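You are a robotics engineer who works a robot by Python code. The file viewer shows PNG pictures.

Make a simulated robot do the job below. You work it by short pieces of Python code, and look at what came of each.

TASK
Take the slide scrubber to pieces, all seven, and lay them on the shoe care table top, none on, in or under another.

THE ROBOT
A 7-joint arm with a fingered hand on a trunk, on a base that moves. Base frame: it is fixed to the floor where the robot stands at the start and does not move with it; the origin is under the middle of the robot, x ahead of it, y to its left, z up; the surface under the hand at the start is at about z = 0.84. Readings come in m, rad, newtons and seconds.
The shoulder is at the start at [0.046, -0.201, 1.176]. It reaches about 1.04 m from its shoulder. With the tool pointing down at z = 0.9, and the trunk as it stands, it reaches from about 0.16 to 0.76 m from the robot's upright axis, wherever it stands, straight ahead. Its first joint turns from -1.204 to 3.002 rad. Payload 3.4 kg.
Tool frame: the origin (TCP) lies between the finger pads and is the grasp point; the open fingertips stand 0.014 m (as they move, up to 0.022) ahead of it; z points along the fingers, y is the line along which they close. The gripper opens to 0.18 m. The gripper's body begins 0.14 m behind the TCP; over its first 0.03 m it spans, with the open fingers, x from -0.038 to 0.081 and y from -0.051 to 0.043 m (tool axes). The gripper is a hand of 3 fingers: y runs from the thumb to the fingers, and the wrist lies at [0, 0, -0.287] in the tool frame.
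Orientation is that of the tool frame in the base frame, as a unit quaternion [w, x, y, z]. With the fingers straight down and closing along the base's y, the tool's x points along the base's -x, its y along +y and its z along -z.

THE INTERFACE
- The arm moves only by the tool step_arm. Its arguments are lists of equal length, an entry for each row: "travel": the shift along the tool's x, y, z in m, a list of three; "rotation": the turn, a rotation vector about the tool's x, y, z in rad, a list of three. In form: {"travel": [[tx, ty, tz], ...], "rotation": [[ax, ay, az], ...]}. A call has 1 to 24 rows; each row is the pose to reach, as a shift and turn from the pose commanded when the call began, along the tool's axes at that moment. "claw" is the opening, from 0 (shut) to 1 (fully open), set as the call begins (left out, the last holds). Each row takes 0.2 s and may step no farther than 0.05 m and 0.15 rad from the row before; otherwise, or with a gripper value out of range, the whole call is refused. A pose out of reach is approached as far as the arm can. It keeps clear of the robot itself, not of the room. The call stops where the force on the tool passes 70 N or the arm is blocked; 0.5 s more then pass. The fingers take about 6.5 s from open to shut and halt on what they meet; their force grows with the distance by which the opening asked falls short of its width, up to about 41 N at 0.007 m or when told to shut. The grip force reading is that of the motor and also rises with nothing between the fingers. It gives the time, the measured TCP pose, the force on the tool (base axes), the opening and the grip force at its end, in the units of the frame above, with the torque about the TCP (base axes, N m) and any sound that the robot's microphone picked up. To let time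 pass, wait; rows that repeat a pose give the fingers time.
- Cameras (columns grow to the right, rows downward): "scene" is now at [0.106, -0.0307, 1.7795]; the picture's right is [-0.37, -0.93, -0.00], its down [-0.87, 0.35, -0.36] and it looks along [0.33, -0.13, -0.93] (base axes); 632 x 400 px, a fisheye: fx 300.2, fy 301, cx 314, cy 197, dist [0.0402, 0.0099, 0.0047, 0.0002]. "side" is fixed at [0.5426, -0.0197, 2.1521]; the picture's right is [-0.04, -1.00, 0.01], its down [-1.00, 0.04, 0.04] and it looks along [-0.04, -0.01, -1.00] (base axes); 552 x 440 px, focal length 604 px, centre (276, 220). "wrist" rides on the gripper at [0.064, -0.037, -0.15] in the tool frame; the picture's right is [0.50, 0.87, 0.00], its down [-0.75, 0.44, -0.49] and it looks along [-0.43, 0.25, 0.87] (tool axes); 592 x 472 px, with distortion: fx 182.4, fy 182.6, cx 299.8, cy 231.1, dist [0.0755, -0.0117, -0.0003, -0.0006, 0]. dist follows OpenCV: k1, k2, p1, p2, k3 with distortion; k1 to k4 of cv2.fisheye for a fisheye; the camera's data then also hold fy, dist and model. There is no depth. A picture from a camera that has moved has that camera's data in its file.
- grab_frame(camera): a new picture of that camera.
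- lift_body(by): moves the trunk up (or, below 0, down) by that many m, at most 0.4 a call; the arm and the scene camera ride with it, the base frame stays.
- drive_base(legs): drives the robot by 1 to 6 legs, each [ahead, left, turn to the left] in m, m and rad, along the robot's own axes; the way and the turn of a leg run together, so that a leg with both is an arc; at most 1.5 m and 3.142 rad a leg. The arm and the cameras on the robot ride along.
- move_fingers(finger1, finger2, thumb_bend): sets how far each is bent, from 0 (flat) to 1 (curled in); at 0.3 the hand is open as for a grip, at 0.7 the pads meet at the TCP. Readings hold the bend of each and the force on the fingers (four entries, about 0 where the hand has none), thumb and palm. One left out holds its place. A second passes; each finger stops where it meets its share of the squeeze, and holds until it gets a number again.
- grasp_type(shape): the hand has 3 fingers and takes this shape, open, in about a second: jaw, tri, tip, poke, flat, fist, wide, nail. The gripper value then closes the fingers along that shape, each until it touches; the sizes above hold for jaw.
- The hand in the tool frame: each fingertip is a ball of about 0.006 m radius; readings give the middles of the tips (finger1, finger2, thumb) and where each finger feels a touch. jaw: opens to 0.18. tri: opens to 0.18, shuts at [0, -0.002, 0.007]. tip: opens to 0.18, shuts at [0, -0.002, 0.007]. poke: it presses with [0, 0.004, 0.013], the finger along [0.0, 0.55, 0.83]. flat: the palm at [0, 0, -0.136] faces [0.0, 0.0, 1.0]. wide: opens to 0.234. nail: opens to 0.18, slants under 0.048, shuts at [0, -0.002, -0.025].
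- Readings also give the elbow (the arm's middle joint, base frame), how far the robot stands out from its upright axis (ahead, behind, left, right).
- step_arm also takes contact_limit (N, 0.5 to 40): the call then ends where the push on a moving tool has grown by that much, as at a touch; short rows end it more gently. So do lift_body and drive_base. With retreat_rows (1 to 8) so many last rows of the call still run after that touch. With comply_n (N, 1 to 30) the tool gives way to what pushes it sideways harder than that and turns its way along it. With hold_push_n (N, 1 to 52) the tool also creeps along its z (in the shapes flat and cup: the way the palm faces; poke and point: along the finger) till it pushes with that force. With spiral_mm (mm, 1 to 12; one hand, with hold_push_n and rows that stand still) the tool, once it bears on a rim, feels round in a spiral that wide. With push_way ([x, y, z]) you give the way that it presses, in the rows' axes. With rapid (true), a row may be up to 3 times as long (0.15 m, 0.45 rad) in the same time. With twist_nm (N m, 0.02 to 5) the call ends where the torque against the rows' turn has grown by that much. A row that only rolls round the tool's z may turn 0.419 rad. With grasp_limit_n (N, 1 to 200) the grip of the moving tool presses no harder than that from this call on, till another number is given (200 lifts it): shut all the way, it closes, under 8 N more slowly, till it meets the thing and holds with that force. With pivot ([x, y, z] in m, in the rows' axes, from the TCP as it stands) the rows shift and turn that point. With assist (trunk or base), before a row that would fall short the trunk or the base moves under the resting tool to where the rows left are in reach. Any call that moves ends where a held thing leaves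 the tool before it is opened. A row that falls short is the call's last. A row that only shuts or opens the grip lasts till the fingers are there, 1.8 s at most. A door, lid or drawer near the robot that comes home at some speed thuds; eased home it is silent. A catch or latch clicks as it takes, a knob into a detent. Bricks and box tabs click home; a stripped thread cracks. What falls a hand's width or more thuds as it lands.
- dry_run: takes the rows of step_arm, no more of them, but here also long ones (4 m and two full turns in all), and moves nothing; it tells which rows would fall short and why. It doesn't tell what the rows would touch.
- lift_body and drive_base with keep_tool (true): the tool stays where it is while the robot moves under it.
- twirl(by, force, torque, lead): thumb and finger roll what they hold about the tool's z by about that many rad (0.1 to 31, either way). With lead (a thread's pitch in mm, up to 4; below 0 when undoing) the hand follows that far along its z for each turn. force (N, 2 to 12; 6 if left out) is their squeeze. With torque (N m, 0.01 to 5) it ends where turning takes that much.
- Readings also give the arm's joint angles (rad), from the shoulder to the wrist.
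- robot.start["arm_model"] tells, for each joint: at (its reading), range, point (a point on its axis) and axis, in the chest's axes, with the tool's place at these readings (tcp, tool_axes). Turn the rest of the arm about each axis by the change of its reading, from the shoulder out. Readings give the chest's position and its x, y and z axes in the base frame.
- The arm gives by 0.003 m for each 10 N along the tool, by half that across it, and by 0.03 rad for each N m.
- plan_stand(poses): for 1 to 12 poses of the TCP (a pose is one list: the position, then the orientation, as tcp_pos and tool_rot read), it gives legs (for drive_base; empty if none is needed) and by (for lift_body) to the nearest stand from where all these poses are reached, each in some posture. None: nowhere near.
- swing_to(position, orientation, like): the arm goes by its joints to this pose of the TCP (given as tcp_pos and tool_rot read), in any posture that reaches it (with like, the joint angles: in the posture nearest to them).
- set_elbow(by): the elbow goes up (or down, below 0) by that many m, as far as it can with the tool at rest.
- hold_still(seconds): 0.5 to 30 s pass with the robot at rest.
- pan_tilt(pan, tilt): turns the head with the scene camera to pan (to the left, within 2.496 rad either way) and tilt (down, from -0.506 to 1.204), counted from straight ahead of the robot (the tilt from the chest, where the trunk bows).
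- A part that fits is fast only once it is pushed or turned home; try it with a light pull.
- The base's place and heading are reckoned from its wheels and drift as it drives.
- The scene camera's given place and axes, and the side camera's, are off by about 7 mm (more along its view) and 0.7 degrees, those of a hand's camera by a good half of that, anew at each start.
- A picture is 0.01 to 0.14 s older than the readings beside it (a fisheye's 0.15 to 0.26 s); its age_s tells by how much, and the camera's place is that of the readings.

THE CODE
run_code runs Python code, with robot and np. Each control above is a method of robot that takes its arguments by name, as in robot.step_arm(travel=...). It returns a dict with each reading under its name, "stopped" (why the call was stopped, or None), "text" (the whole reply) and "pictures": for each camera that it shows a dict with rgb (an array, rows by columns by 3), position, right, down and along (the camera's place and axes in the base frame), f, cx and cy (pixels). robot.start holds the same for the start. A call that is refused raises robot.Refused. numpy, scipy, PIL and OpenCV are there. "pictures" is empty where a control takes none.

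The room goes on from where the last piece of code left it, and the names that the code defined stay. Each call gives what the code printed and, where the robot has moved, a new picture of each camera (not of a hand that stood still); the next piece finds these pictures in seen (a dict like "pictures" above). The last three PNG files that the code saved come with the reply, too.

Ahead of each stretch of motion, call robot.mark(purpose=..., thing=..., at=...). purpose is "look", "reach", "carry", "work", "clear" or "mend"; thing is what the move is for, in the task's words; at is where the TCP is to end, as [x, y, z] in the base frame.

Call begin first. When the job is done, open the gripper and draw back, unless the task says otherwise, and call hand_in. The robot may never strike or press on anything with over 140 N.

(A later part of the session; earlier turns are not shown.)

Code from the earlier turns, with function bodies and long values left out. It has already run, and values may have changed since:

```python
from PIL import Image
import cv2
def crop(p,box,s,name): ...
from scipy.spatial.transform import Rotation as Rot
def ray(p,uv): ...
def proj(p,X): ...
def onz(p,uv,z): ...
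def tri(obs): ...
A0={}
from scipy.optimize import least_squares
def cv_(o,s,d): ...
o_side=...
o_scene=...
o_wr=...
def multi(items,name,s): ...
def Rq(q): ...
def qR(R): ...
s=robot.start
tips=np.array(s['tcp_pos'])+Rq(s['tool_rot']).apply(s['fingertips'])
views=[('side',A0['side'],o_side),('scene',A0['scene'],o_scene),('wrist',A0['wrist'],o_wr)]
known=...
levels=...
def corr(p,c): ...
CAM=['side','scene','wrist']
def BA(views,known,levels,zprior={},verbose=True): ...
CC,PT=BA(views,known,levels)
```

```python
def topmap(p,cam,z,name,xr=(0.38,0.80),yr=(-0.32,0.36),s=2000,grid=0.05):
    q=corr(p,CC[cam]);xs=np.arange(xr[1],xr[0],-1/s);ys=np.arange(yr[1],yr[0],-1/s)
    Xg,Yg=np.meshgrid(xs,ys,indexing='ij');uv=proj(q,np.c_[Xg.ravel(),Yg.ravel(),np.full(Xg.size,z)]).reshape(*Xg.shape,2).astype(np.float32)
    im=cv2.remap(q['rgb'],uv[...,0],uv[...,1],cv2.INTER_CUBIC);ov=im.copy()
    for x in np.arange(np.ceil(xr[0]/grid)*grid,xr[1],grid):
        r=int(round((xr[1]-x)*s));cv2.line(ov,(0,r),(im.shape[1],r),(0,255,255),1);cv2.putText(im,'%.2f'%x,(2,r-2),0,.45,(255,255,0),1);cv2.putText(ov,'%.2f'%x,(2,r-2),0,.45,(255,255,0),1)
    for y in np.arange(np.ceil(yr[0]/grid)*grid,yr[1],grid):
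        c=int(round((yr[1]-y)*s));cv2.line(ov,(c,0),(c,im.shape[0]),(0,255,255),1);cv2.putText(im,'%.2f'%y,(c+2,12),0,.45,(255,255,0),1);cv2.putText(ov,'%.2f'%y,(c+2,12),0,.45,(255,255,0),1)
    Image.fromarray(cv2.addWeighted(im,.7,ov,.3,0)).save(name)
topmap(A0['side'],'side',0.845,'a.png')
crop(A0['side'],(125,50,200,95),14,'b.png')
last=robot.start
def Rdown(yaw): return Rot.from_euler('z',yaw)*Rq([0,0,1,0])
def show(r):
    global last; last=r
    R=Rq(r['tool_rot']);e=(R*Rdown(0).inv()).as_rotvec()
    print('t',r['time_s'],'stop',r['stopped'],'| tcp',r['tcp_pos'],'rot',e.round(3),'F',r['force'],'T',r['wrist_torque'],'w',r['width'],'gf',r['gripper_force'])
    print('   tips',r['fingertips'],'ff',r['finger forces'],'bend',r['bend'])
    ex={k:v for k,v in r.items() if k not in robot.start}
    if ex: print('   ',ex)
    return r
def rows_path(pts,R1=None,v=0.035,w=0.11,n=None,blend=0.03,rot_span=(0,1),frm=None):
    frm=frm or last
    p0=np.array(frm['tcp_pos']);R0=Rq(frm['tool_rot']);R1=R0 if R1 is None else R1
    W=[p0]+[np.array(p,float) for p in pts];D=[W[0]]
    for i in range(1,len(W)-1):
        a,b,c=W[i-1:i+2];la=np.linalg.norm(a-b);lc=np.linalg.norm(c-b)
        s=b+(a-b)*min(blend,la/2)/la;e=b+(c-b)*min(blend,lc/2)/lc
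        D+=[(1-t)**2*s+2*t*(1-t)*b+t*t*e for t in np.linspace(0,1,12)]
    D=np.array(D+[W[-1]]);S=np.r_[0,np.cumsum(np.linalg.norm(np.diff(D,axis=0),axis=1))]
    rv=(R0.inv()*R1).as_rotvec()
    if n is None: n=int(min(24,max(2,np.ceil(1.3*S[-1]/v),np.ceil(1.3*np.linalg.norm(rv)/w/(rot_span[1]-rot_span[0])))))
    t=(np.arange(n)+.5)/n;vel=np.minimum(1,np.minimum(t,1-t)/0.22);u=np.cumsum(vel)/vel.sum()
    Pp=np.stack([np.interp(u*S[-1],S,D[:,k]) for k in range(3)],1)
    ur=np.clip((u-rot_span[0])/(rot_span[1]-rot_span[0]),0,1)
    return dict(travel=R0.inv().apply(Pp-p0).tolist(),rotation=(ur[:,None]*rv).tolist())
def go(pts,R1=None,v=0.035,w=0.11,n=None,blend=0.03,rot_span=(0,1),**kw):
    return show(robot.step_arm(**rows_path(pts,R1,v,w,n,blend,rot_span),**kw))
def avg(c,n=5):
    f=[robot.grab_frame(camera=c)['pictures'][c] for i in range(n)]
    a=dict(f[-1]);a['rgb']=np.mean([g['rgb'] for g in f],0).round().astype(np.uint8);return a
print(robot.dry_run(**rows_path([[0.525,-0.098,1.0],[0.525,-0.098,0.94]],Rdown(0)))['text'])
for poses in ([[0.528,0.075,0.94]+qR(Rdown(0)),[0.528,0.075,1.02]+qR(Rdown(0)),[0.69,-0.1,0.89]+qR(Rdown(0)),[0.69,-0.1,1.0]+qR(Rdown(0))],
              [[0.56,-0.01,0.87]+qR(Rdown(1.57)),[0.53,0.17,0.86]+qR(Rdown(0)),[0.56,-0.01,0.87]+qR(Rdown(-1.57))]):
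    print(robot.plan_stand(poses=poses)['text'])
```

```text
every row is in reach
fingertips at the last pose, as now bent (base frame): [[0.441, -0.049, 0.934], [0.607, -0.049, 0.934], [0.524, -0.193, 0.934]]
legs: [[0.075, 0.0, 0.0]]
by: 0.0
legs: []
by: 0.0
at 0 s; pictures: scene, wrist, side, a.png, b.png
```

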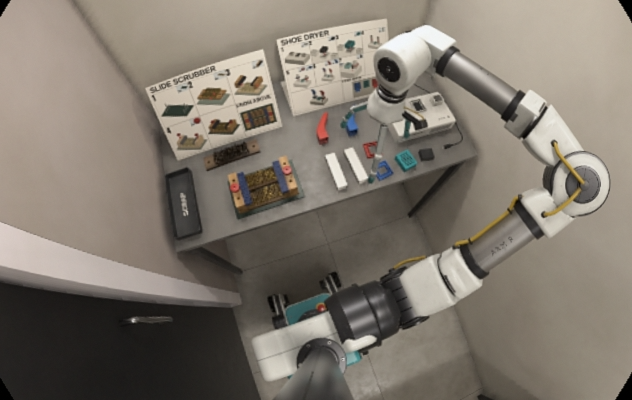

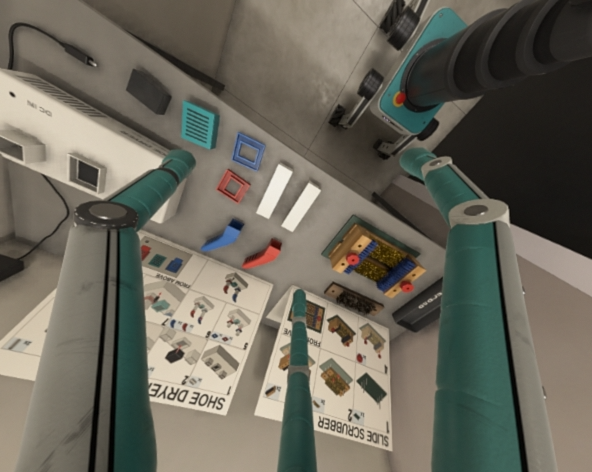

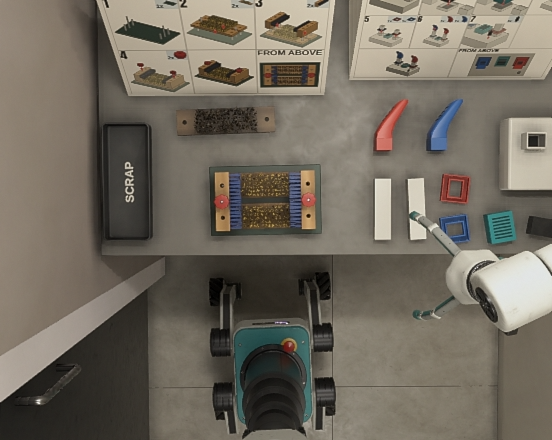

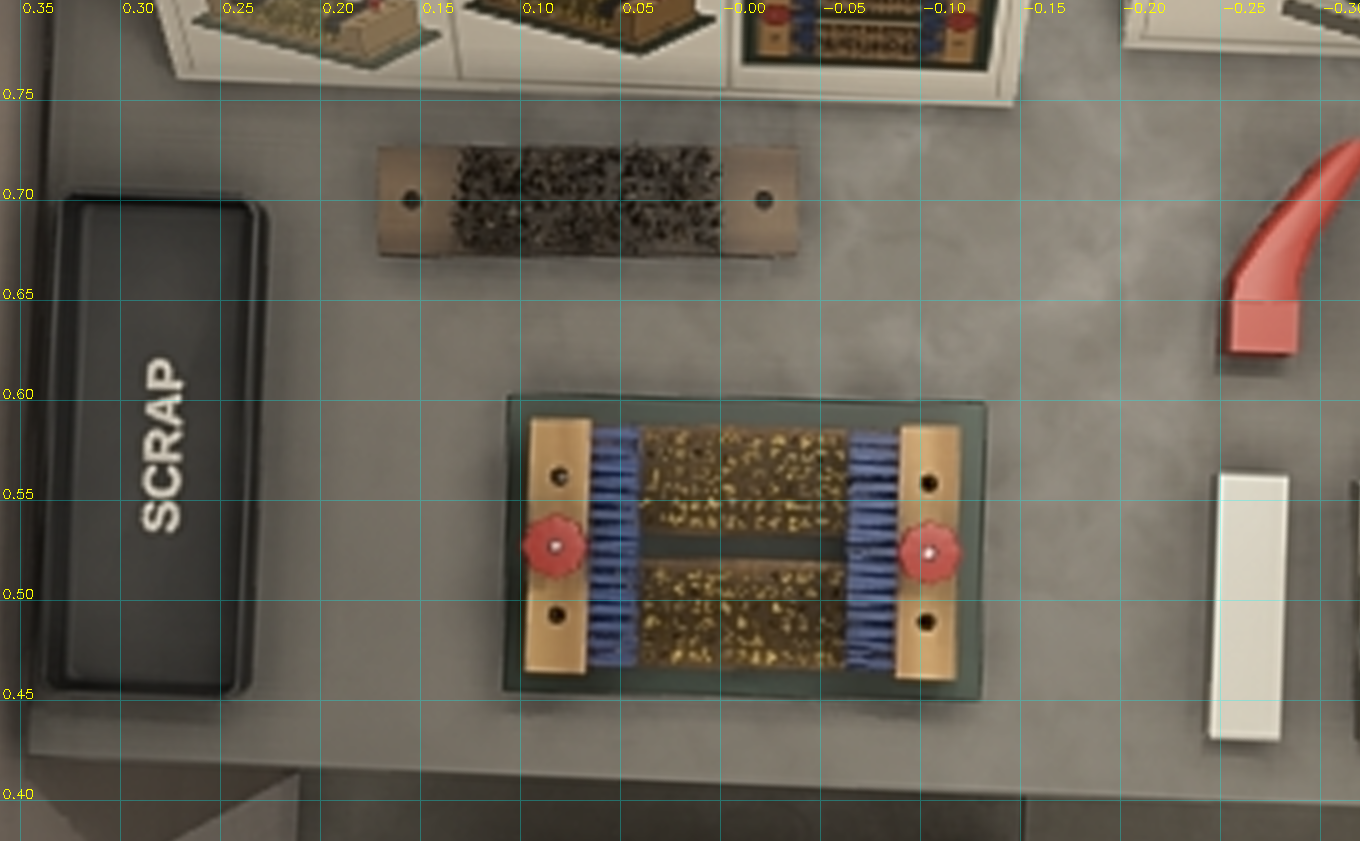

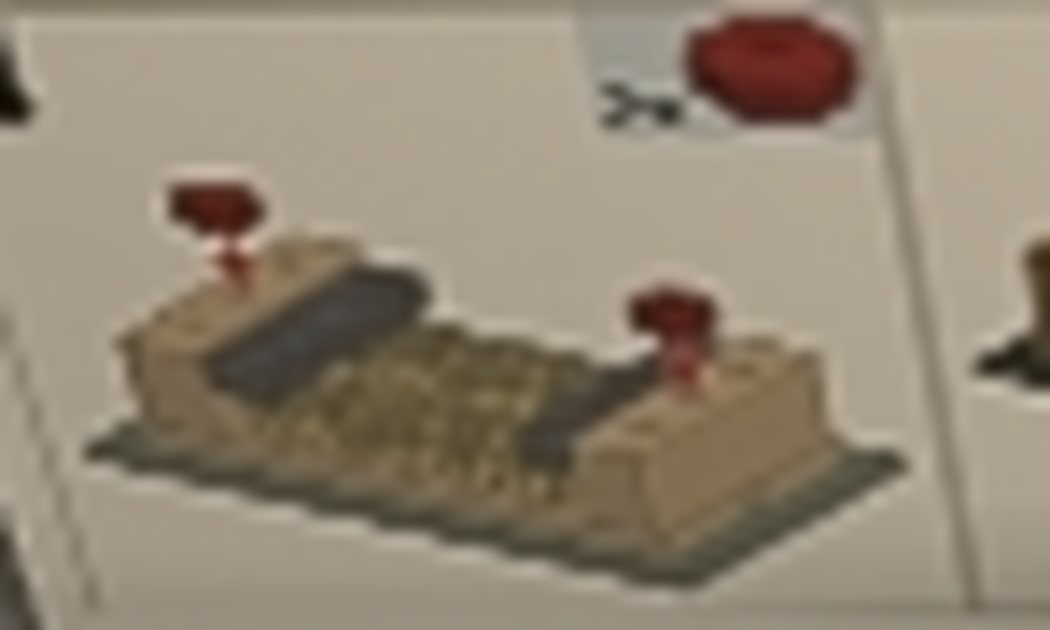

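```python
def dr(p,yaw=0):
    t=robot.dry_run(**rows_path([p],Rdown(yaw),n=12))['text'].split('fingertips')[0];print(p,yaw,t.strip()[:300])
for p,y in [([0.528,0.075,1.0],0),([0.69,-0.1,0.89],0),([0.68,-0.1,0.96],0),([0.68,-0.19,0.89],0),([0.68,-0.19,0.96],0),([0.64,0.07,0.86],0),([0.64,0.07,0.96],0),([0.64,0.17,0.86],0),([0.54,0.17,0.95],0),([0.54,0.17,0.87],0),([0.56,-0.01,0.95],1.57),([0.56,-0.01,0.95],-1.57),([0.49,-0.01,0.87],1.57),([0.49,-0.01,0.87],-1.57),([0.528,0.075,0.92],3.1),([0.528,0.075,0.92],-3.1)]: dr(p,y)
```

```text
[0.528, 0.075, 1.0] 0 would fall short: row 8, 9, 10, 11, 12 (row 8: joint 1, 2 at its end (1 is at the shoulder); short by 0.02 m and 0.0 rad; another posture of the arm reaches the last pose; with assist the robot looks for a place from which the rows are in reach)
[0.69, -0.1, 0.89] 0 would fall short: row 9, 10, 11, 12 (row 9: joint 1, 2 at its end (1 is at the shoulder); short by 0.012 m and 0.0 rad; another posture of the arm reaches the last pose; with assist the robot looks for a place from which the rows are in reach)
[0.68, -0.1, 0.96] 0 would fall short: row 10, 11, 12 (row 10: joint 1, 2 at its end (1 is at the shoulder); short by 0.04 m and 0.0 rad; another posture of the arm reaches the last pose; with assist the robot looks for a place from which the rows are in reach)
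[0.68, -0.19, 0.89] 0 would fall short: row 11, 12 (row 11: joint 1, 2 at its end (1 is at the shoulder); short by 0.014 m and 0.0 rad; another posture of the arm reaches the last pose; with assist the robot looks for a place from which the rows are in reach)
[0.68, -0.19, 0.96] 0 would fall short: row 12 (row 12: joint 1, 2 at its end (1 is at the shoulder); short by 0.009 m and 0.0 rad; another posture of the arm reaches the last pose; with assist the robot looks for a place from which the rows are in reach)
[0.64, 0.07, 0.86] 0 would fall short: row 8, 9, 10, 11, 12 (row 8: joint 1, 2 at its end (1 is at the shoulder); short by 0.054 m and 0.0 rad; another posture of the arm reaches the last pose; with assist the robot looks for a place from which the rows are in reach)
[0.64, 0.07, 0.96] 0 would fall short: row 8, 9, 10, 11, 12 (row 8: joint 1, 2 at its end (1 is at the shoulder); short by 0.052 m and 0.0 rad; another posture of the arm reaches the last pose; with assist the robot looks for a place from which the rows are in reach)
[0.64, 0.17, 0.86] 0 would fall short: row 7, 8, 9, 10, 11, 12 (row 7: joint 1, 2 at its end (1 is at the shoulder); short by 0.059 m and 0.0 rad; another posture of the arm reaches the last pose; with assist the robot looks for a place from which the rows are in reach)
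[0.54, 0.17, 0.95] 0 would fall short: row 7, 8, 9, 10, 11, 12 (row 7: joint 1, 2 at its end (1 is at the shoulder); short by 0.036 m and 0.0 rad; another posture of the arm reaches the last pose; with assist the robot looks for a place from which the rows are in reach)
[0.54, 0.17, 0.87] 0 would fall short: row 7, 8, 9, 10, 11, 12 (row 7: joint 1, 2 at its end (1 is at the shoulder); short by 0.034 m and 0.0 rad; another posture of the arm reaches the last pose; with assist the robot looks for a place from which the rows are in reach)
[0.56, -0.01, 0.95] 1.57 would fall short: row 9, 10, 11, 12 (row 9: joint 1, 2 at its end (1 is at the shoulder); short by 0.004 m and 0.017 rad; another posture of the arm reaches the last pose; with assist the robot looks for a place from which the rows are in reach)
[0.56, -0.01, 0.95] -1.57 would fall short: row 7, 8, 9, 10, 11, 12 (row 7: joint 2, 7 at its end (1 is at the shoulder); short by 0.041 m and 0.175 rad; another posture of the arm reaches the last pose; with assist the robot looks for a place from which the rows are in reach)
[0.49, -0.01, 0.87] 1.57 would fall short: row 10, 11, 12 (row 10: joint 1, 2 at its end (1 is at the shoulder); short by 0.027 m and 0.105 rad; another posture of the arm reaches the last pose; with assist the robot looks for a place from which the rows are in reach)
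[0.49, -0.01, 0.87] -1.57 would fall short: row 6, 7, 8, 9, 10, 11, 12 (row 6: joint 2, 7 at its end (1 is at the shoulder); short by 0.008 m and 0.035 rad; another posture of the arm reaches the last pose; with assist the robot looks for a place from which the rows are in reach)
[0.528, 0.075, 0.92] 3.1 would fall short: row 8, 9, 10, 11, 12 (row 8: joint 1, 2 at its end (1 is at the shoulder); short by 0.017 m and 0.105 rad; another posture of the arm reaches the last pose; with assist the robot looks for a place from which the rows are in reach)
[0.528, 0.075, 0.92] -3.1 would fall short: row 5, 6, 7, 8, 9, 10, 11, 12 (row 5: joint 2, 7 at its end (1 is at the shoulder); short by 0.046 m and 0.314 rad; another posture of the arm reaches the last pose; with assist the robot looks for a place from which the rows are in reach)
at 0 s; pictures: scene, wrist, side
```

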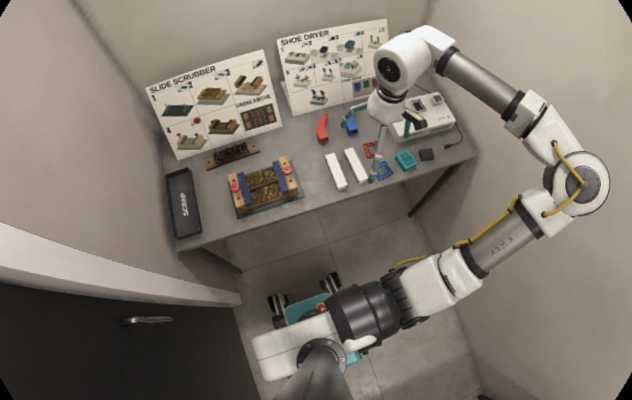

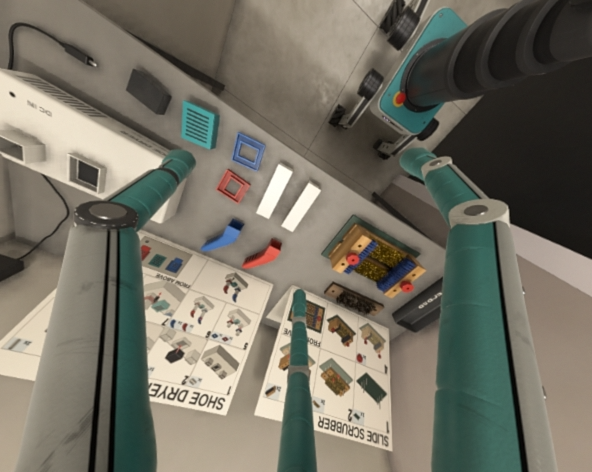

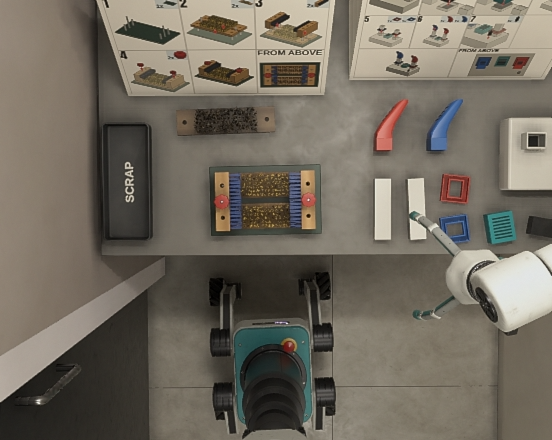

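```python
AM=robot.start['arm_model'];q_at=np.array(AM['at']);RG=np.array(AM['range']);AP=np.array(AM['point']);AX=np.array(AM['axis']);AX/=np.linalg.norm(AX,axis=1)[:,None]
def rod(a,t):
    K=np.array([[0,-a[2],a[1]],[a[2],0,-a[0]],[-a[1],a[0],0]]);return np.eye(3)+np.sin(t)*K+(1-np.cos(t))*K@K
def fk(q,st=None,dz=0):
    st=st or last;R=np.array(st['chest axes']).T;t=np.array(st['chest position'])+[0,0,dz];pts=[];axs=[]
    for i in range(7):
        pts.append(R@AP[i]+t);axs.append(R@AX[i]);Ri=rod(AX[i],q[i]-q_at[i]);t=t+R@(AP[i]-Ri@AP[i]);R=R@Ri
    return R@np.array(AM['tcp'])+t,R@np.array(AM['tool_axes']).T,np.array(pts),np.array(axs)
print(fk(robot.start['joint angles'])[:3])
def ik(p,R,q0,dz=0,it=80):
    q=np.array(q0,float);Rm=R.as_matrix()
    for _ in range(it):
        x,M,pts,axs=fk(q,dz=dz);e=np.r_[p-x,Rot.from_matrix(Rm@M.T).as_rotvec()*.3]
        if np.linalg.norm(e)<2e-4:return q
        J=np.r_[np.cross(axs,x-pts).T,axs.T*.3];d=J.T@np.linalg.solve(J@J.T+1e-4*np.eye(6),e);d*=min(1,.4/np.abs(d).max())
        q=np.clip(q+d,RG[:,0],RG[:,1])
    return None
rng=np.random.default_rng(0)
def sols(p,yaw,N=60,dz=0):
    S=[ik(np.array(p),Rdown(yaw),rng.uniform(RG[:,0],RG[:,1]),dz) for _ in range(N)];S=[q for q in S if q is not None]
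    return sorted(S,key=lambda q:(q[5]>0,q[0]))
for p in ([0.525,-0.098,1.0],[0.528,0.075,0.94],[0.68,-0.1,0.89]):
    print(p)
    for q in sols(p,0,50): print(q.round(2),fk(q)[2][3].round(2),'margin',np.minimum(q-RG[:,0],RG[:,1]-q).min().round(2))
```

```text
(array([ 0.4072, -0.3025,  1.144 ]), array([[-1.    ,  0.0006,  0.0024],
       [ 0.0006,  1.    , -0.0046],
       [-0.0024, -0.0046, -1.    ]]), array([[ 0.0459, -0.1252,  1.1756],
       [ 0.046 , -0.2001,  1.1757],
       [ 0.0514, -0.2853,  1.2533],
       [ 0.0952, -0.4786,  1.4386],
       [ 0.2103, -0.4556,  1.4512],
       [ 0.4065, -0.3012,  1.4312],
       [ 0.4066, -0.3014,  1.3762]]))
[0.525, -0.098, 1.0]
[-1.    2.48  1.31  2.03  1.93 -1.45 -0.28] [ 0.34 -0.41  1.32] margin 0.09
[ 1.49  0.61 -1.05  2.04  1.63 -2.01 -0.17] [ 0.37 -0.4   1.14] margin 0.0
[ 2.23  0.63 -1.94  2.02  1.98 -1.37 -0.31] [ 0.33 -0.4   1.34] margin 0.49
[ 2.28  0.61 -1.99  2.02  2.01 -1.34 -0.32] [ 0.32 -0.4   1.36] margin 0.49
[ 2.57  0.39 -2.37  1.99  2.29 -1.04 -0.53] [ 0.29 -0.33  1.45] margin 0.2
[-0.99  2.51  1.16  1.66 -1.18  1.44  2.49] [ 0.34 -0.4   1.32] margin 0.05
[ 1.51  0.58 -1.05  1.65 -1.68  2.01  2.58] [ 0.38 -0.39  1.14] margin 0.0
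[ 1.51  0.58 -1.05  1.65 -1.68  2.01  2.58] [ 0.38 -0.39  1.14] margin 0.0
[ 1.51  0.58 -1.05  1.65 -1.68  2.01  2.58] [ 0.38 -0.39  1.14] margin 0.0
[ 1.62  0.63 -1.23  1.65 -1.58  1.89  2.58] [ 0.38 -0.4   1.17] margin 0.11
[ 1.83  0.66 -1.53  1.65 -1.42  1.71  2.57] [ 0.36 -0.41  1.23] margin 0.3
[ 2.53  0.4  -2.57  1.71 -0.75  1.08  2.24] [ 0.3  -0.33  1.43] margin 0.0
[0.528, 0.075, 0.94]
[ 1.38  0.19 -1.13  1.83  1.38 -2.01 -0.04] [ 0.42 -0.25  1.08] margin 0.0
[ 1.38  0.19 -1.13  1.83  1.38 -2.01 -0.04] [ 0.42 -0.25  1.08] margin 0.0
[ 1.38  0.19 -1.13  1.83  1.38 -2.01 -0.04] [ 0.42 -0.25  1.08] margin 0.0
[ 1.42  0.21 -1.17  1.83  1.42 -1.96 -0.03] [ 0.42 -0.25  1.1 ] margin 0.05
[ 1.7   0.28 -1.48  1.83  1.63 -1.66 -0.02] [ 0.42 -0.28  1.19] margin 0.35
[ 2.31  0.09 -2.15  1.8   2.19 -1.03 -0.24] [ 0.36 -0.21  1.4 ] margin 0.41
[ 1.38  0.16 -1.03  1.45 -1.94  2.01  2.7 ] [ 0.42 -0.24  1.09] margin 0.0
[ 1.38  0.16 -1.03  1.45 -1.94  2.01  2.7 ] [ 0.42 -0.24  1.09] margin 0.0
[ 1.52  0.22 -1.23  1.44 -1.75  1.86  2.74] [ 0.43 -0.25  1.13] margin 0.15
[ 1.66  0.25 -1.44  1.43 -1.59  1.7   2.75] [ 0.43 -0.26  1.18] margin 0.25
[ 1.79  0.25 -1.62  1.43 -1.44  1.57  2.75] [ 0.42 -0.27  1.22] margin 0.25
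[ 1.82  0.25 -1.66  1.44 -1.41  1.54  2.74] [ 0.42 -0.27  1.23] margin 0.26
[ 1.89  0.25 -1.76  1.44 -1.33  1.47  2.73] [ 0.42 -0.26  1.26] margin 0.27
[ 2.19  0.14 -2.21  1.47 -0.94  1.15  2.59] [ 0.39 -0.23  1.35] margin 0.36
[ 2.41 -0.04 -2.57  1.54 -0.49  0.92  2.32] [ 0.34 -0.17  1.42] margin 0.0
[0.68, -0.1, 0.89]
[ 1.26  0.32 -0.93  1.44  1.09 -1.98 -0.68] [ 0.4  -0.3   1.05] margin 0.03
[ 1.27  0.33 -0.95  1.44  1.11 -1.97 -0.67] [ 0.4  -0.3   1.05] margin 0.04
[ 1.28  0.34 -0.97  1.44  1.13 -1.96 -0.67] [ 0.4  -0.3   1.06] margin 0.05
[ 1.38  0.4  -1.13  1.45  1.26 -1.85 -0.62] [ 0.4  -0.32  1.09] margin 0.15
[ 1.4   0.41 -1.17  1.45  1.29 -1.83 -0.61] [ 0.4  -0.33  1.1 ] margin 0.18
[ 1.84  0.44 -1.85  1.46  1.76 -1.4  -0.59] [ 0.4  -0.34  1.23] margin 0.61
[ 1.35  0.35 -0.9   1.07 -2.12  1.89  2.1 ] [ 0.4  -0.31  1.08] margin 0.12
[ 1.84  0.41 -1.95  1.05 -1.27  1.39  2.16] [ 0.41 -0.32  1.23] margin 0.61
[ 2.05  0.29 -2.44  1.09 -0.83  1.17  2.04] [ 0.4  -0.29  1.3 ] margin 0.13
[ 2.1   0.24 -2.57  1.11 -0.7   1.11  1.99] [ 0.4  -0.28  1.31] margin 0.0
at 0 s; pictures: none, as the robot has not moved
```

```python
for uv in [(437,225),(455,300),(478,375)]: print('wall foot',onz(A0['scene'],uv,0))
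print('table corner',onz(A0['scene'],(477,155),0.845))
qT=ik(np.array([0.525,-0.098,1.03]),Rdown(0),[1.95,0.65,-1.7,1.65,-1.35,1.65,2.55]);print(qT)
q0=np.array(robot.start['joint angles'])
for u in np.linspace(0,1,11):
    x,M,pts,_=fk(q0+(qT-q0)*u);print(round(u,1),x.round(3),M[:,2].round(2),'elbow',pts[3].round(2),'wrist',pts[5].round(2))
for n,(a,b) in dict(sheetTL=((145,87),(392,451)),sheetTR=((263,49),(255,414))).items():
    print(n,tri([(corr(A0['scene'],CC['scene']),a),(corr(A0['wrist'],CC['wrist']),b)]))
```

```text
wall foot [ 0.2701 -0.942   0.    ]
wall foot [-0.2056 -0.831   0.    ]
wall foot [-0.7074 -0.7772  0.    ]
table corner [ 0.3673 -0.8144  0.845 ]
[ 1.9824  0.6547 -1.6631  1.6246 -1.3089  1.6628  2.5408]
0.0 [ 0.407 -0.302  1.144] [ 0. -0. -1.] elbow [ 0.1  -0.48  1.44] wrist [ 0.41 -0.3   1.43]
0.1 [ 0.401 -0.357  1.139] [ 0.07  0.11 -0.99] elbow [ 0.05 -0.52  1.39] wrist [ 0.38 -0.39  1.42]
0.2 [ 0.398 -0.387  1.116] [ 0.11  0.24 -0.97] elbow [ 0.03 -0.55  1.33] wrist [ 0.37 -0.46  1.39]
0.3 [ 0.405 -0.391  1.084] [ 0.13  0.36 -0.92] elbow [ 0.03 -0.58  1.26] wrist [ 0.37 -0.49  1.35]
0.4 [ 0.422 -0.368  1.052] [ 0.11  0.46 -0.88] elbow [ 0.06 -0.58  1.2 ] wrist [ 0.39 -0.5   1.3 ]
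0.5 [ 0.445 -0.325  1.027] [ 0.06  0.53 -0.85] elbow [ 0.1  -0.58  1.16] wrist [ 0.43 -0.48  1.27]
0.6 [ 0.469 -0.269  1.014] [-0.01  0.54 -0.84] elbow [ 0.16 -0.57  1.14] wrist [ 0.47 -0.42  1.26]
0.7 [ 0.487 -0.21   1.01 ] [-0.07  0.5  -0.87] elbow [ 0.23 -0.54  1.14] wrist [ 0.51 -0.35  1.26]
0.8 [ 0.5   -0.156  1.012] [-0.1   0.39 -0.92] elbow [ 0.28 -0.5   1.17] wrist [ 0.53 -0.27  1.28]
0.9 [ 0.511 -0.118  1.018] [-0.08  0.22 -0.97] elbow [ 0.33 -0.46  1.22] wrist [ 0.53 -0.18  1.3 ]
1.0 [ 0.525 -0.098  1.03 ] [ 0.  0. -1.] elbow [ 0.35 -0.41  1.28] wrist [ 0.52 -0.1   1.32]
sheetTL (array([0.9048, 0.2601, 1.1131]), [0.0008489463381138589, 0.0008489463381138348])
sheetTR (array([ 0.8877, -0.1512,  1.1121]), [0.0007585882594174643, 0.0007585882594172537])
at 0 s; pictures: none, as the robot has not moved
```

```python
robot.mark(purpose='reach',thing='right red nut of the slide scrubber',at=[0.525,-0.098,0.942])
show(robot.grasp_type(shape='tip'))
r=show(robot.swing_to(position=[0.525,-0.098,1.03],orientation=qR(Rdown(0)),like=qT.tolist()))
print(r['text'])
```

```text
t 0.9 stop None | tcp [0.4094, -0.3089, 1.1402] rot [ 0.002  0.002 -0.002] F [1.0, 0.9, 0.6] T [-0.02, 0.0, -0.02] w 0.1801 gf 0.0
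   tips [[0.0827, 0.0478, 0.0072], [-0.0824, 0.0481, 0.0071], [-0.0001, -0.0961, 0.0073]] ff [0.0, 0.0, 0.0, 0.0, 0.1, 0.0] bend [0.3, 0.3, 0.3]
t 6.4 stop None | tcp [0.5254, -0.0972, 1.0298] rot [0.002 0.    0.002] F [0.4, -0.1, -0.4] T [0.0, 0.04, -0.02] w 0.1801 gf 0.1
   tips [[0.0827, 0.0478, 0.0072], [-0.0824, 0.0481, 0.0071], [-0.0001, -0.0961, 0.0073]] ff [0.1, 0.0, 0.0, 0.0, 0.0, 0.0] bend [0.3, 0.3, 0.3]
time_s: 6.4
tcp_pos: [0.5254, -0.0972, 1.0298]
tool_rot: [0.0, -0.001, 1.0, 0.001]
force: [0.4, -0.1, -0.4]
wrist_torque: [0.0, 0.04, -0.02]
width: 0.1801
gripper_force: 0.1
shape: tip
bend: [0.3, 0.3, 0.3]
finger forces: [0.1, 0.0, 0.0, 0.0, 0.0, 0.0]
fingertips: [[0.0827, 0.0478, 0.0072], [-0.0824, 0.0481, 0.0071], [-0.0001, -0.0961, 0.0073]]
joint angles: [1.967, 0.649, -1.632, 1.635, -1.321, 1.679, 2.559]
elbow: [0.3552, -0.4068, 1.2751]
trunk travel left (down, up): [-0.283, 0.259]
robot x, y, heading: [-0.0026, 0.0019, 0.002]
stands out: [0.631, 0.256, 0.239, 0.486]
chest position: [0.0295, -0.0043, 1.1771]
chest axes: [[0.9959, 0.0004, -0.0908], [0.0, 1.0, 0.0037], [0.0908, -0.0037, 0.9959]]
head pan, tilt: [-0.379, 1.201]
at 6 s; pictures: scene, wrist, side
```

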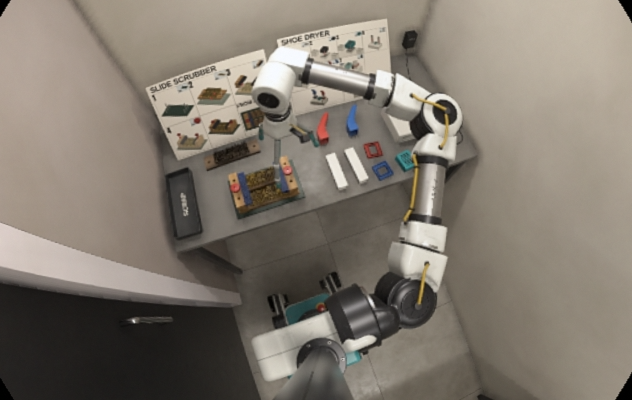

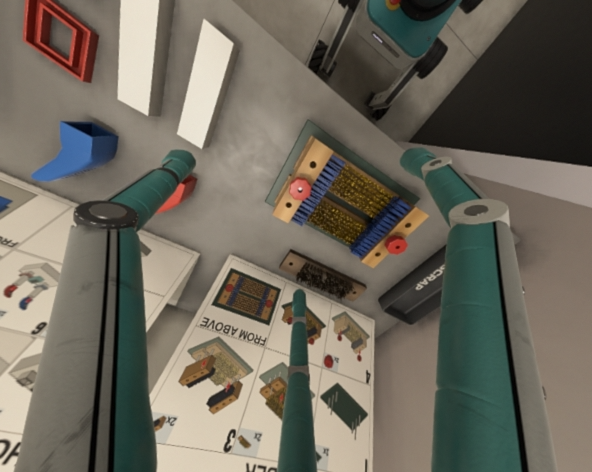

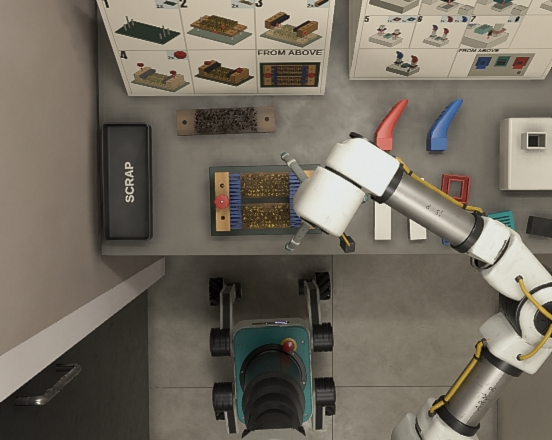

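```python
W1=avg('wrist',8);S1=avg('scene');T1=avg('side')
crop(W1,(255,110,440,305),6,'a.png')
im=Image.fromarray(W1['rgb']).crop((160,250,390,470)).rotate(180).resize((1150,1100),Image.LANCZOS);im.save('b.png')
crop(W1,(20,0,250,190),5,'c.png')
q=corr(W1,CC['wrist'])
for k in ['nR','nL','hRf','hRn','hLf','hLn','pnr','pfr','oR']: print(k,(proj(q,PT[k])[0]+.5-[255,110])*6)
```

```text
nR [266.7844 476.6149]
nL [854.5249 821.2904]
hRf [195.4413 565.7986]
hRn [342.1442 322.2221]
hLf [734.8914 865.1219]
hLn [918.1466 688.6352]
pnr [309.5591  42.3572]
pfr [ 49.2392 544.3735]
oR [212.1395 922.9573]
at 6 s; pictures: a.png, b.png, c.png
```

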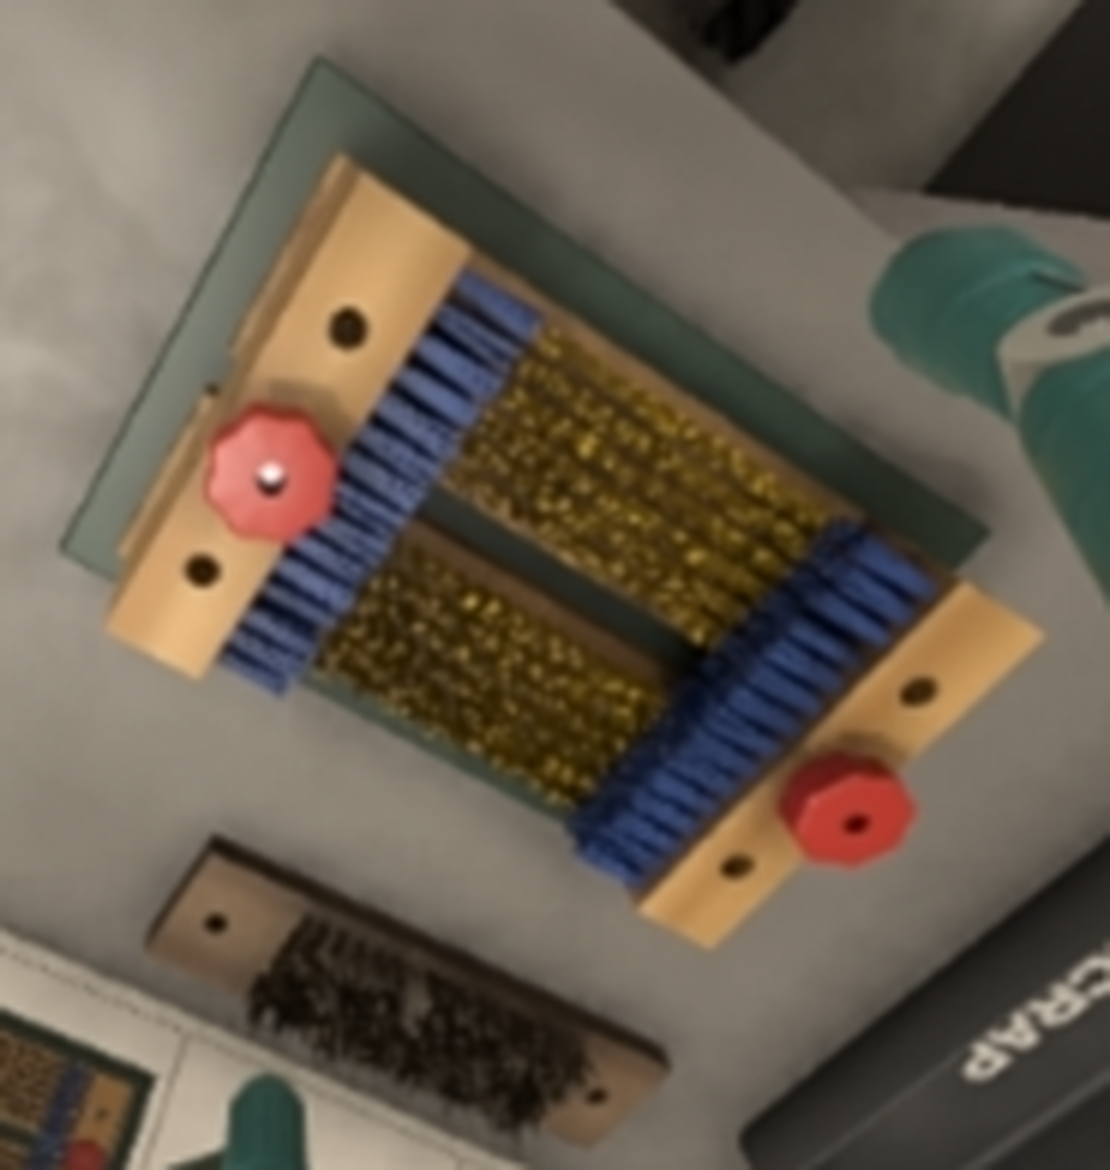

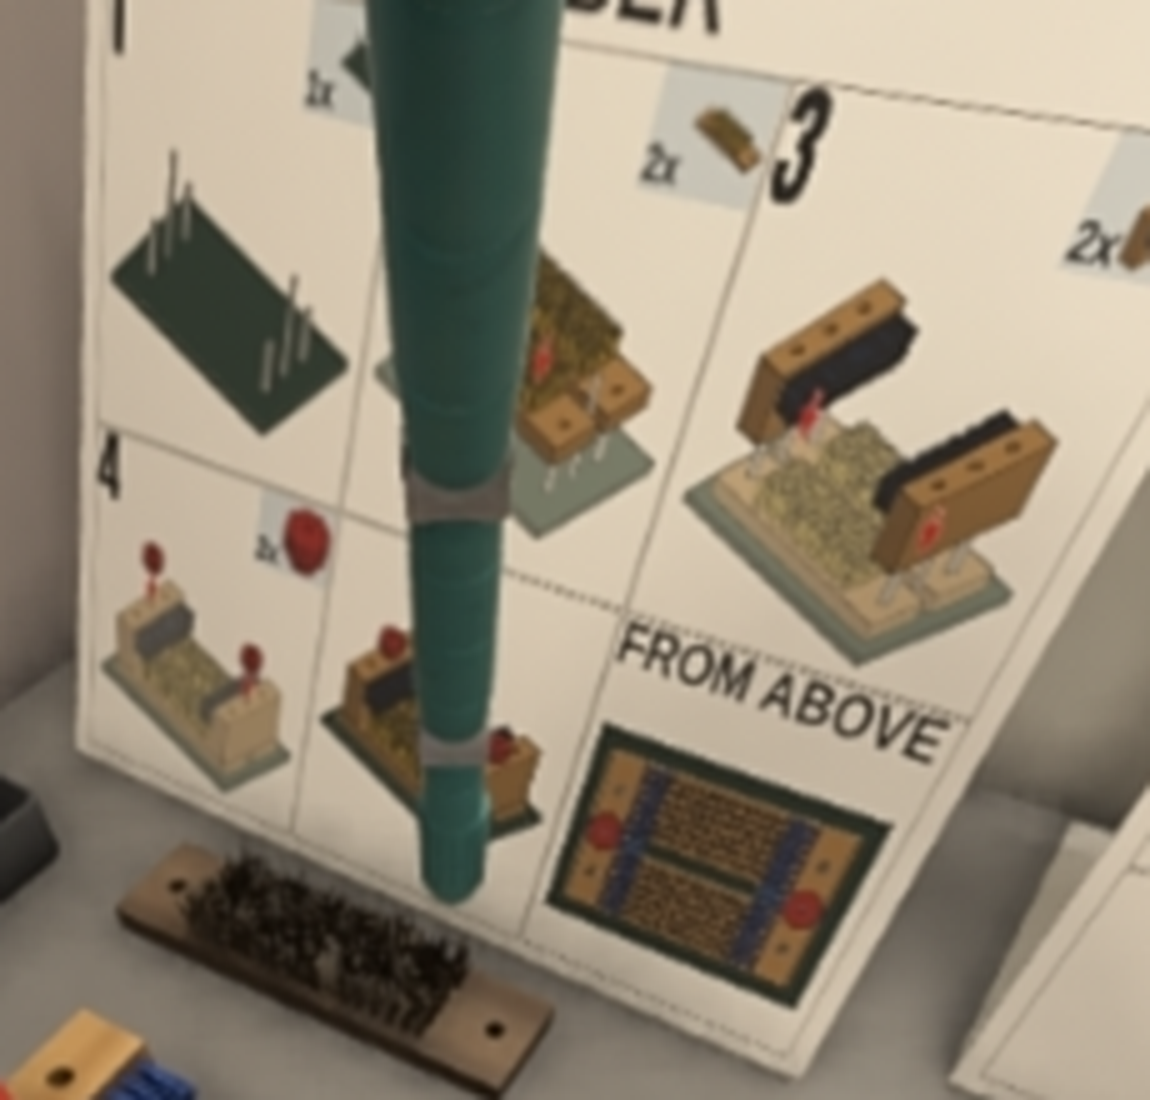

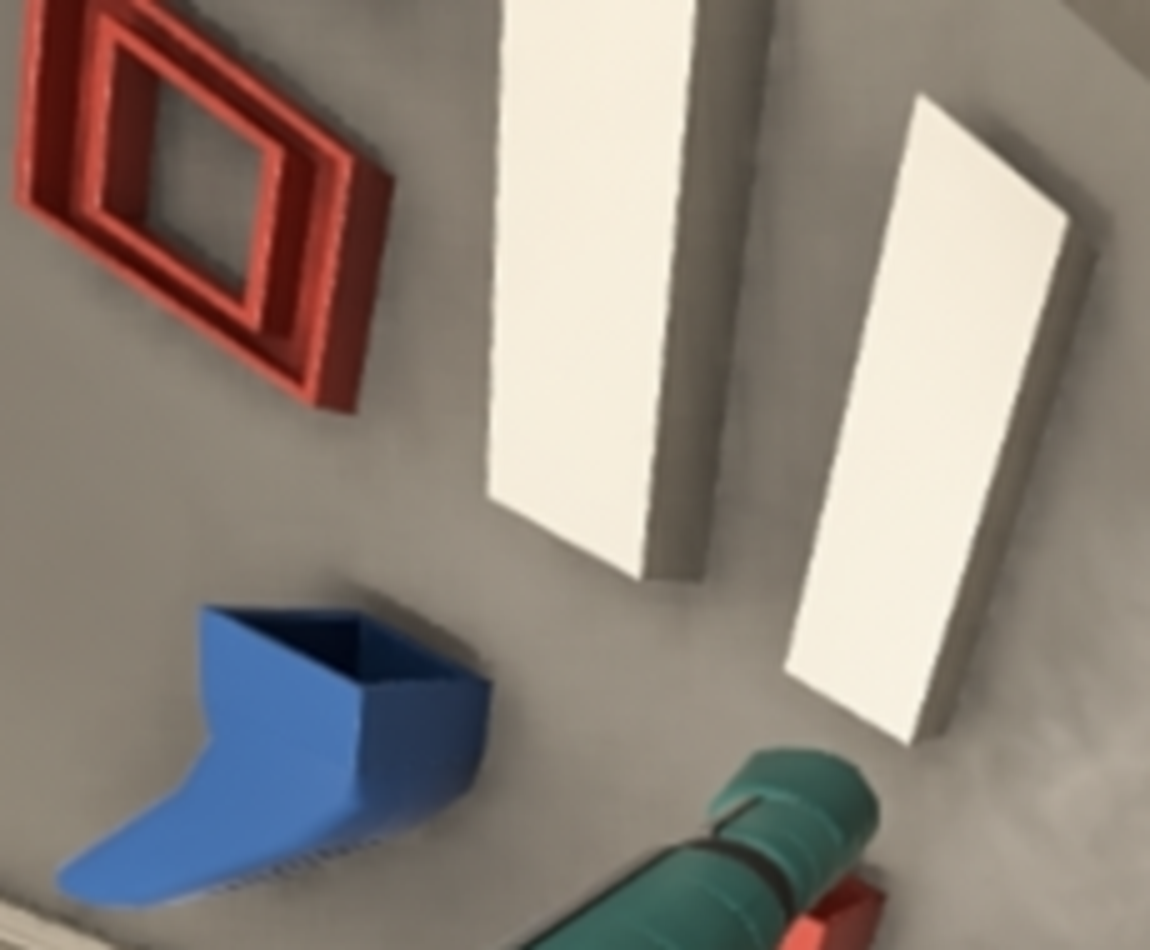

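```python
o1=cv_((255,110),6,dict(nR=(271,479),nL=(856,823),hRf=(202,570),hRn=(348,329),hLf=(736,866),hLn=(918,691),pnr=(320,57),pfr=(61,547),pnl=(990,531),oR=(216,922),
 Rnr=(359,172),Rnl=(472,250),Rfr=(107,627),Rfl=(197,680),Lnl=(1045,634),Lnr=(965,584),Lfl=(712,949),Lfr=(638,908)))
o1.update(cv_((20,0),5,dict(w1nr=(919,92),w1nl=(1070,216),w1fl=(910,746),w1fr=(784,668),w2fl=(640,581),w2fr=(488,496),br=(200,604),bl=(362,686))))
views.append(('wrist',W1,o1))
CC,PT=BA(views,known,levels)
q=corr(W1,CC['wrist'])
def below(q,top,uv):
    zs=np.linspace(0.82,0.95,1301);e=np.linalg.norm(proj(q,np.c_[np.full(1301,top[0]),np.full(1301,top[1]),zs])-uv,axis=1);return zs[e.argmin()],e.min()
b=cv_((20,0),5,dict(w2fl=(703,581),bl=(493,682),w1fl=(942,735)))
for k in b: print(k,below(q,PT[k],b[k]))
```

```text
[[-0.0015  0.0009 -0.0042 -0.0052  0.0016 -0.0013]
 [ 0.0003  0.0024 -0.0118 -0.002  -0.0025 -0.0145]
 [-0.0008 -0.0012  0.0087  0.0025 -0.0032  0.0022]] rms 0.48869110363004586
Lfl [0.5904 0.0921 0.9129] [0.0022 0.002  0.0037]
Lfr [0.5893 0.0633 0.9127] [0.0022 0.0019 0.0037]
Lnl [0.4701 0.0942 0.9128] [0.002  0.002  0.0037]
Lnr [0.4695 0.0663 0.9129] [0.002  0.0019 0.0037]
Rfl [ 0.5878 -0.0849  0.9129] [0.0021 0.0018 0.0037]
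Rfr [ 0.5863 -0.1124  0.9128] [0.0021 0.0018 0.0037]
Rnl [ 0.467  -0.0821  0.9128] [0.002  0.0018 0.0037]
Rnr [ 0.4665 -0.1105  0.9128] [0.002  0.0018 0.0037]
bl [ 0.6208 -0.3629  0.88  ] [0.0022 0.0019 0.0035]
br [ 0.6198 -0.3957  0.8801] [0.0022 0.0019 0.0035]
hLf [0.5631 0.0782 0.9128] [0.0021 0.002  0.0037]
hLn [0.4969 0.0796 0.9128] [0.002  0.002  0.0037]
hRf [ 0.5601 -0.0981  0.9128] [0.0021 0.0018 0.0037]
hRn [ 0.4939 -0.0967  0.9128] [0.002  0.0018 0.0037]
nL [0.53   0.0789 0.9321] [0.0021 0.002  0.0038]
nR [ 0.5267 -0.0973  0.932 ] [0.002  0.0018 0.0038]
oR [ 0.7024 -0.0192  0.8516] [0.0025 0.002  0.0043]
pfl [0.6049 0.109  0.847 ] [0.0025 0.0023 0.004 ]
pfr [ 0.6004 -0.131   0.8469] [0.0023 0.0019 0.004 ]
pnl [0.4561 0.1112 0.8471] [0.0021 0.0021 0.004 ]
pnr [ 0.4517 -0.1275  0.847 ] [0.002  0.0018 0.0039]
rl [ 0.6251 -0.2485  0.8799] [0.0022 0.0019 0.0035]
rr [ 0.6238 -0.2809  0.8799] [0.0022 0.0019 0.0035]
tfl [ 0.4792 -0.4842  0.864 ] [0.0023 0.0021 0.0042]
tfr [ 0.4856 -0.5376  0.864 ] [0.0023 0.0022 0.0042]
tnl [ 0.415  -0.4921  0.8641] [0.0022 0.0021 0.0042]
tnr [ 0.4234 -0.5455  0.8642] [0.0023 0.0023 0.0042]
w1fl [ 0.5656 -0.2449  0.8651] [0.0021 0.0018 0.0035]
w1fr [ 0.5638 -0.2792  0.8652] [0.0021 0.0018 0.0035]
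w1nl [ 0.4349 -0.24    0.8652] [0.002  0.0018 0.0034]
w1nr [ 0.4338 -0.2741  0.8653] [0.002  0.0018 0.0034]
w2fl [ 0.5623 -0.3152  0.8651] [0.0021 0.0019 0.0034]
w2fr [ 0.5626 -0.3492  0.8651] [0.0021 0.0019 0.0034]
w2nl [ 0.4315 -0.3172  0.8651] [0.0021 0.0019 0.0035]
w2nr [ 0.4318 -0.3511  0.8651] [0.0021 0.0019 0.0035]
w2fl (np.float64(0.8394999999999999), np.float64(0.9318390797295205))
bl (np.float64(0.84), np.float64(0.2247260750596497))
w1fl (np.float64(0.8418), np.float64(0.6661523328891781))
at 6 s; pictures: none, as the robot has not moved
```

```python
robot.mark(purpose='reach',thing='right red nut of the slide scrubber',at=[0.5267,-0.0973,0.938])
r=go([[0.5267,-0.0973,0.957]],Rdown(0),n=20,claw=0.28)
W2=avg('wrist',8);crop(W2,(215,100,485,340),4.5,'a.png')
q=corr(W2,CC['wrist'])
for k in ['nR','nL','hRf','hRn','hLf','hLn','pnr','pfr','oR']: print(k,(proj(q,PT[k])[0]+.5-[215,100])*4.5)
```

```text
t 12.6 stop None | tcp [0.5255, -0.0986, 0.9559] rot [-0.004  0.006 -0.004] F [0.1, -0.2, 0.6] T [0.01, 0.02, 0.02] w 0.0506 gf 0.1
   tips [[0.027, 0.0159, 0.0071], [-0.027, 0.016, 0.0068], [-0.0004, -0.0312, 0.0073]] ff [0.1, 0.0, 0.0, 0.1, 0.0, 0.0] bend [0.59, 0.59, 0.59]
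    {"joints allow a turn about the tool's z of": [0.349, -5.585]}
nR [391.3715 501.5599]
nL [966.1901 816.5026]
hRf [323.5727 575.6547]
hRn [466.6347 349.3701]
hLf [834.7596 838.9089]
hLn [1023.7916  685.5921]
pnr [433.1173  80.2267]
pfr [194.994  533.5048]
oR [342.9866 853.3329]
at 13 s; pictures: scene, wrist, side, a.png
```

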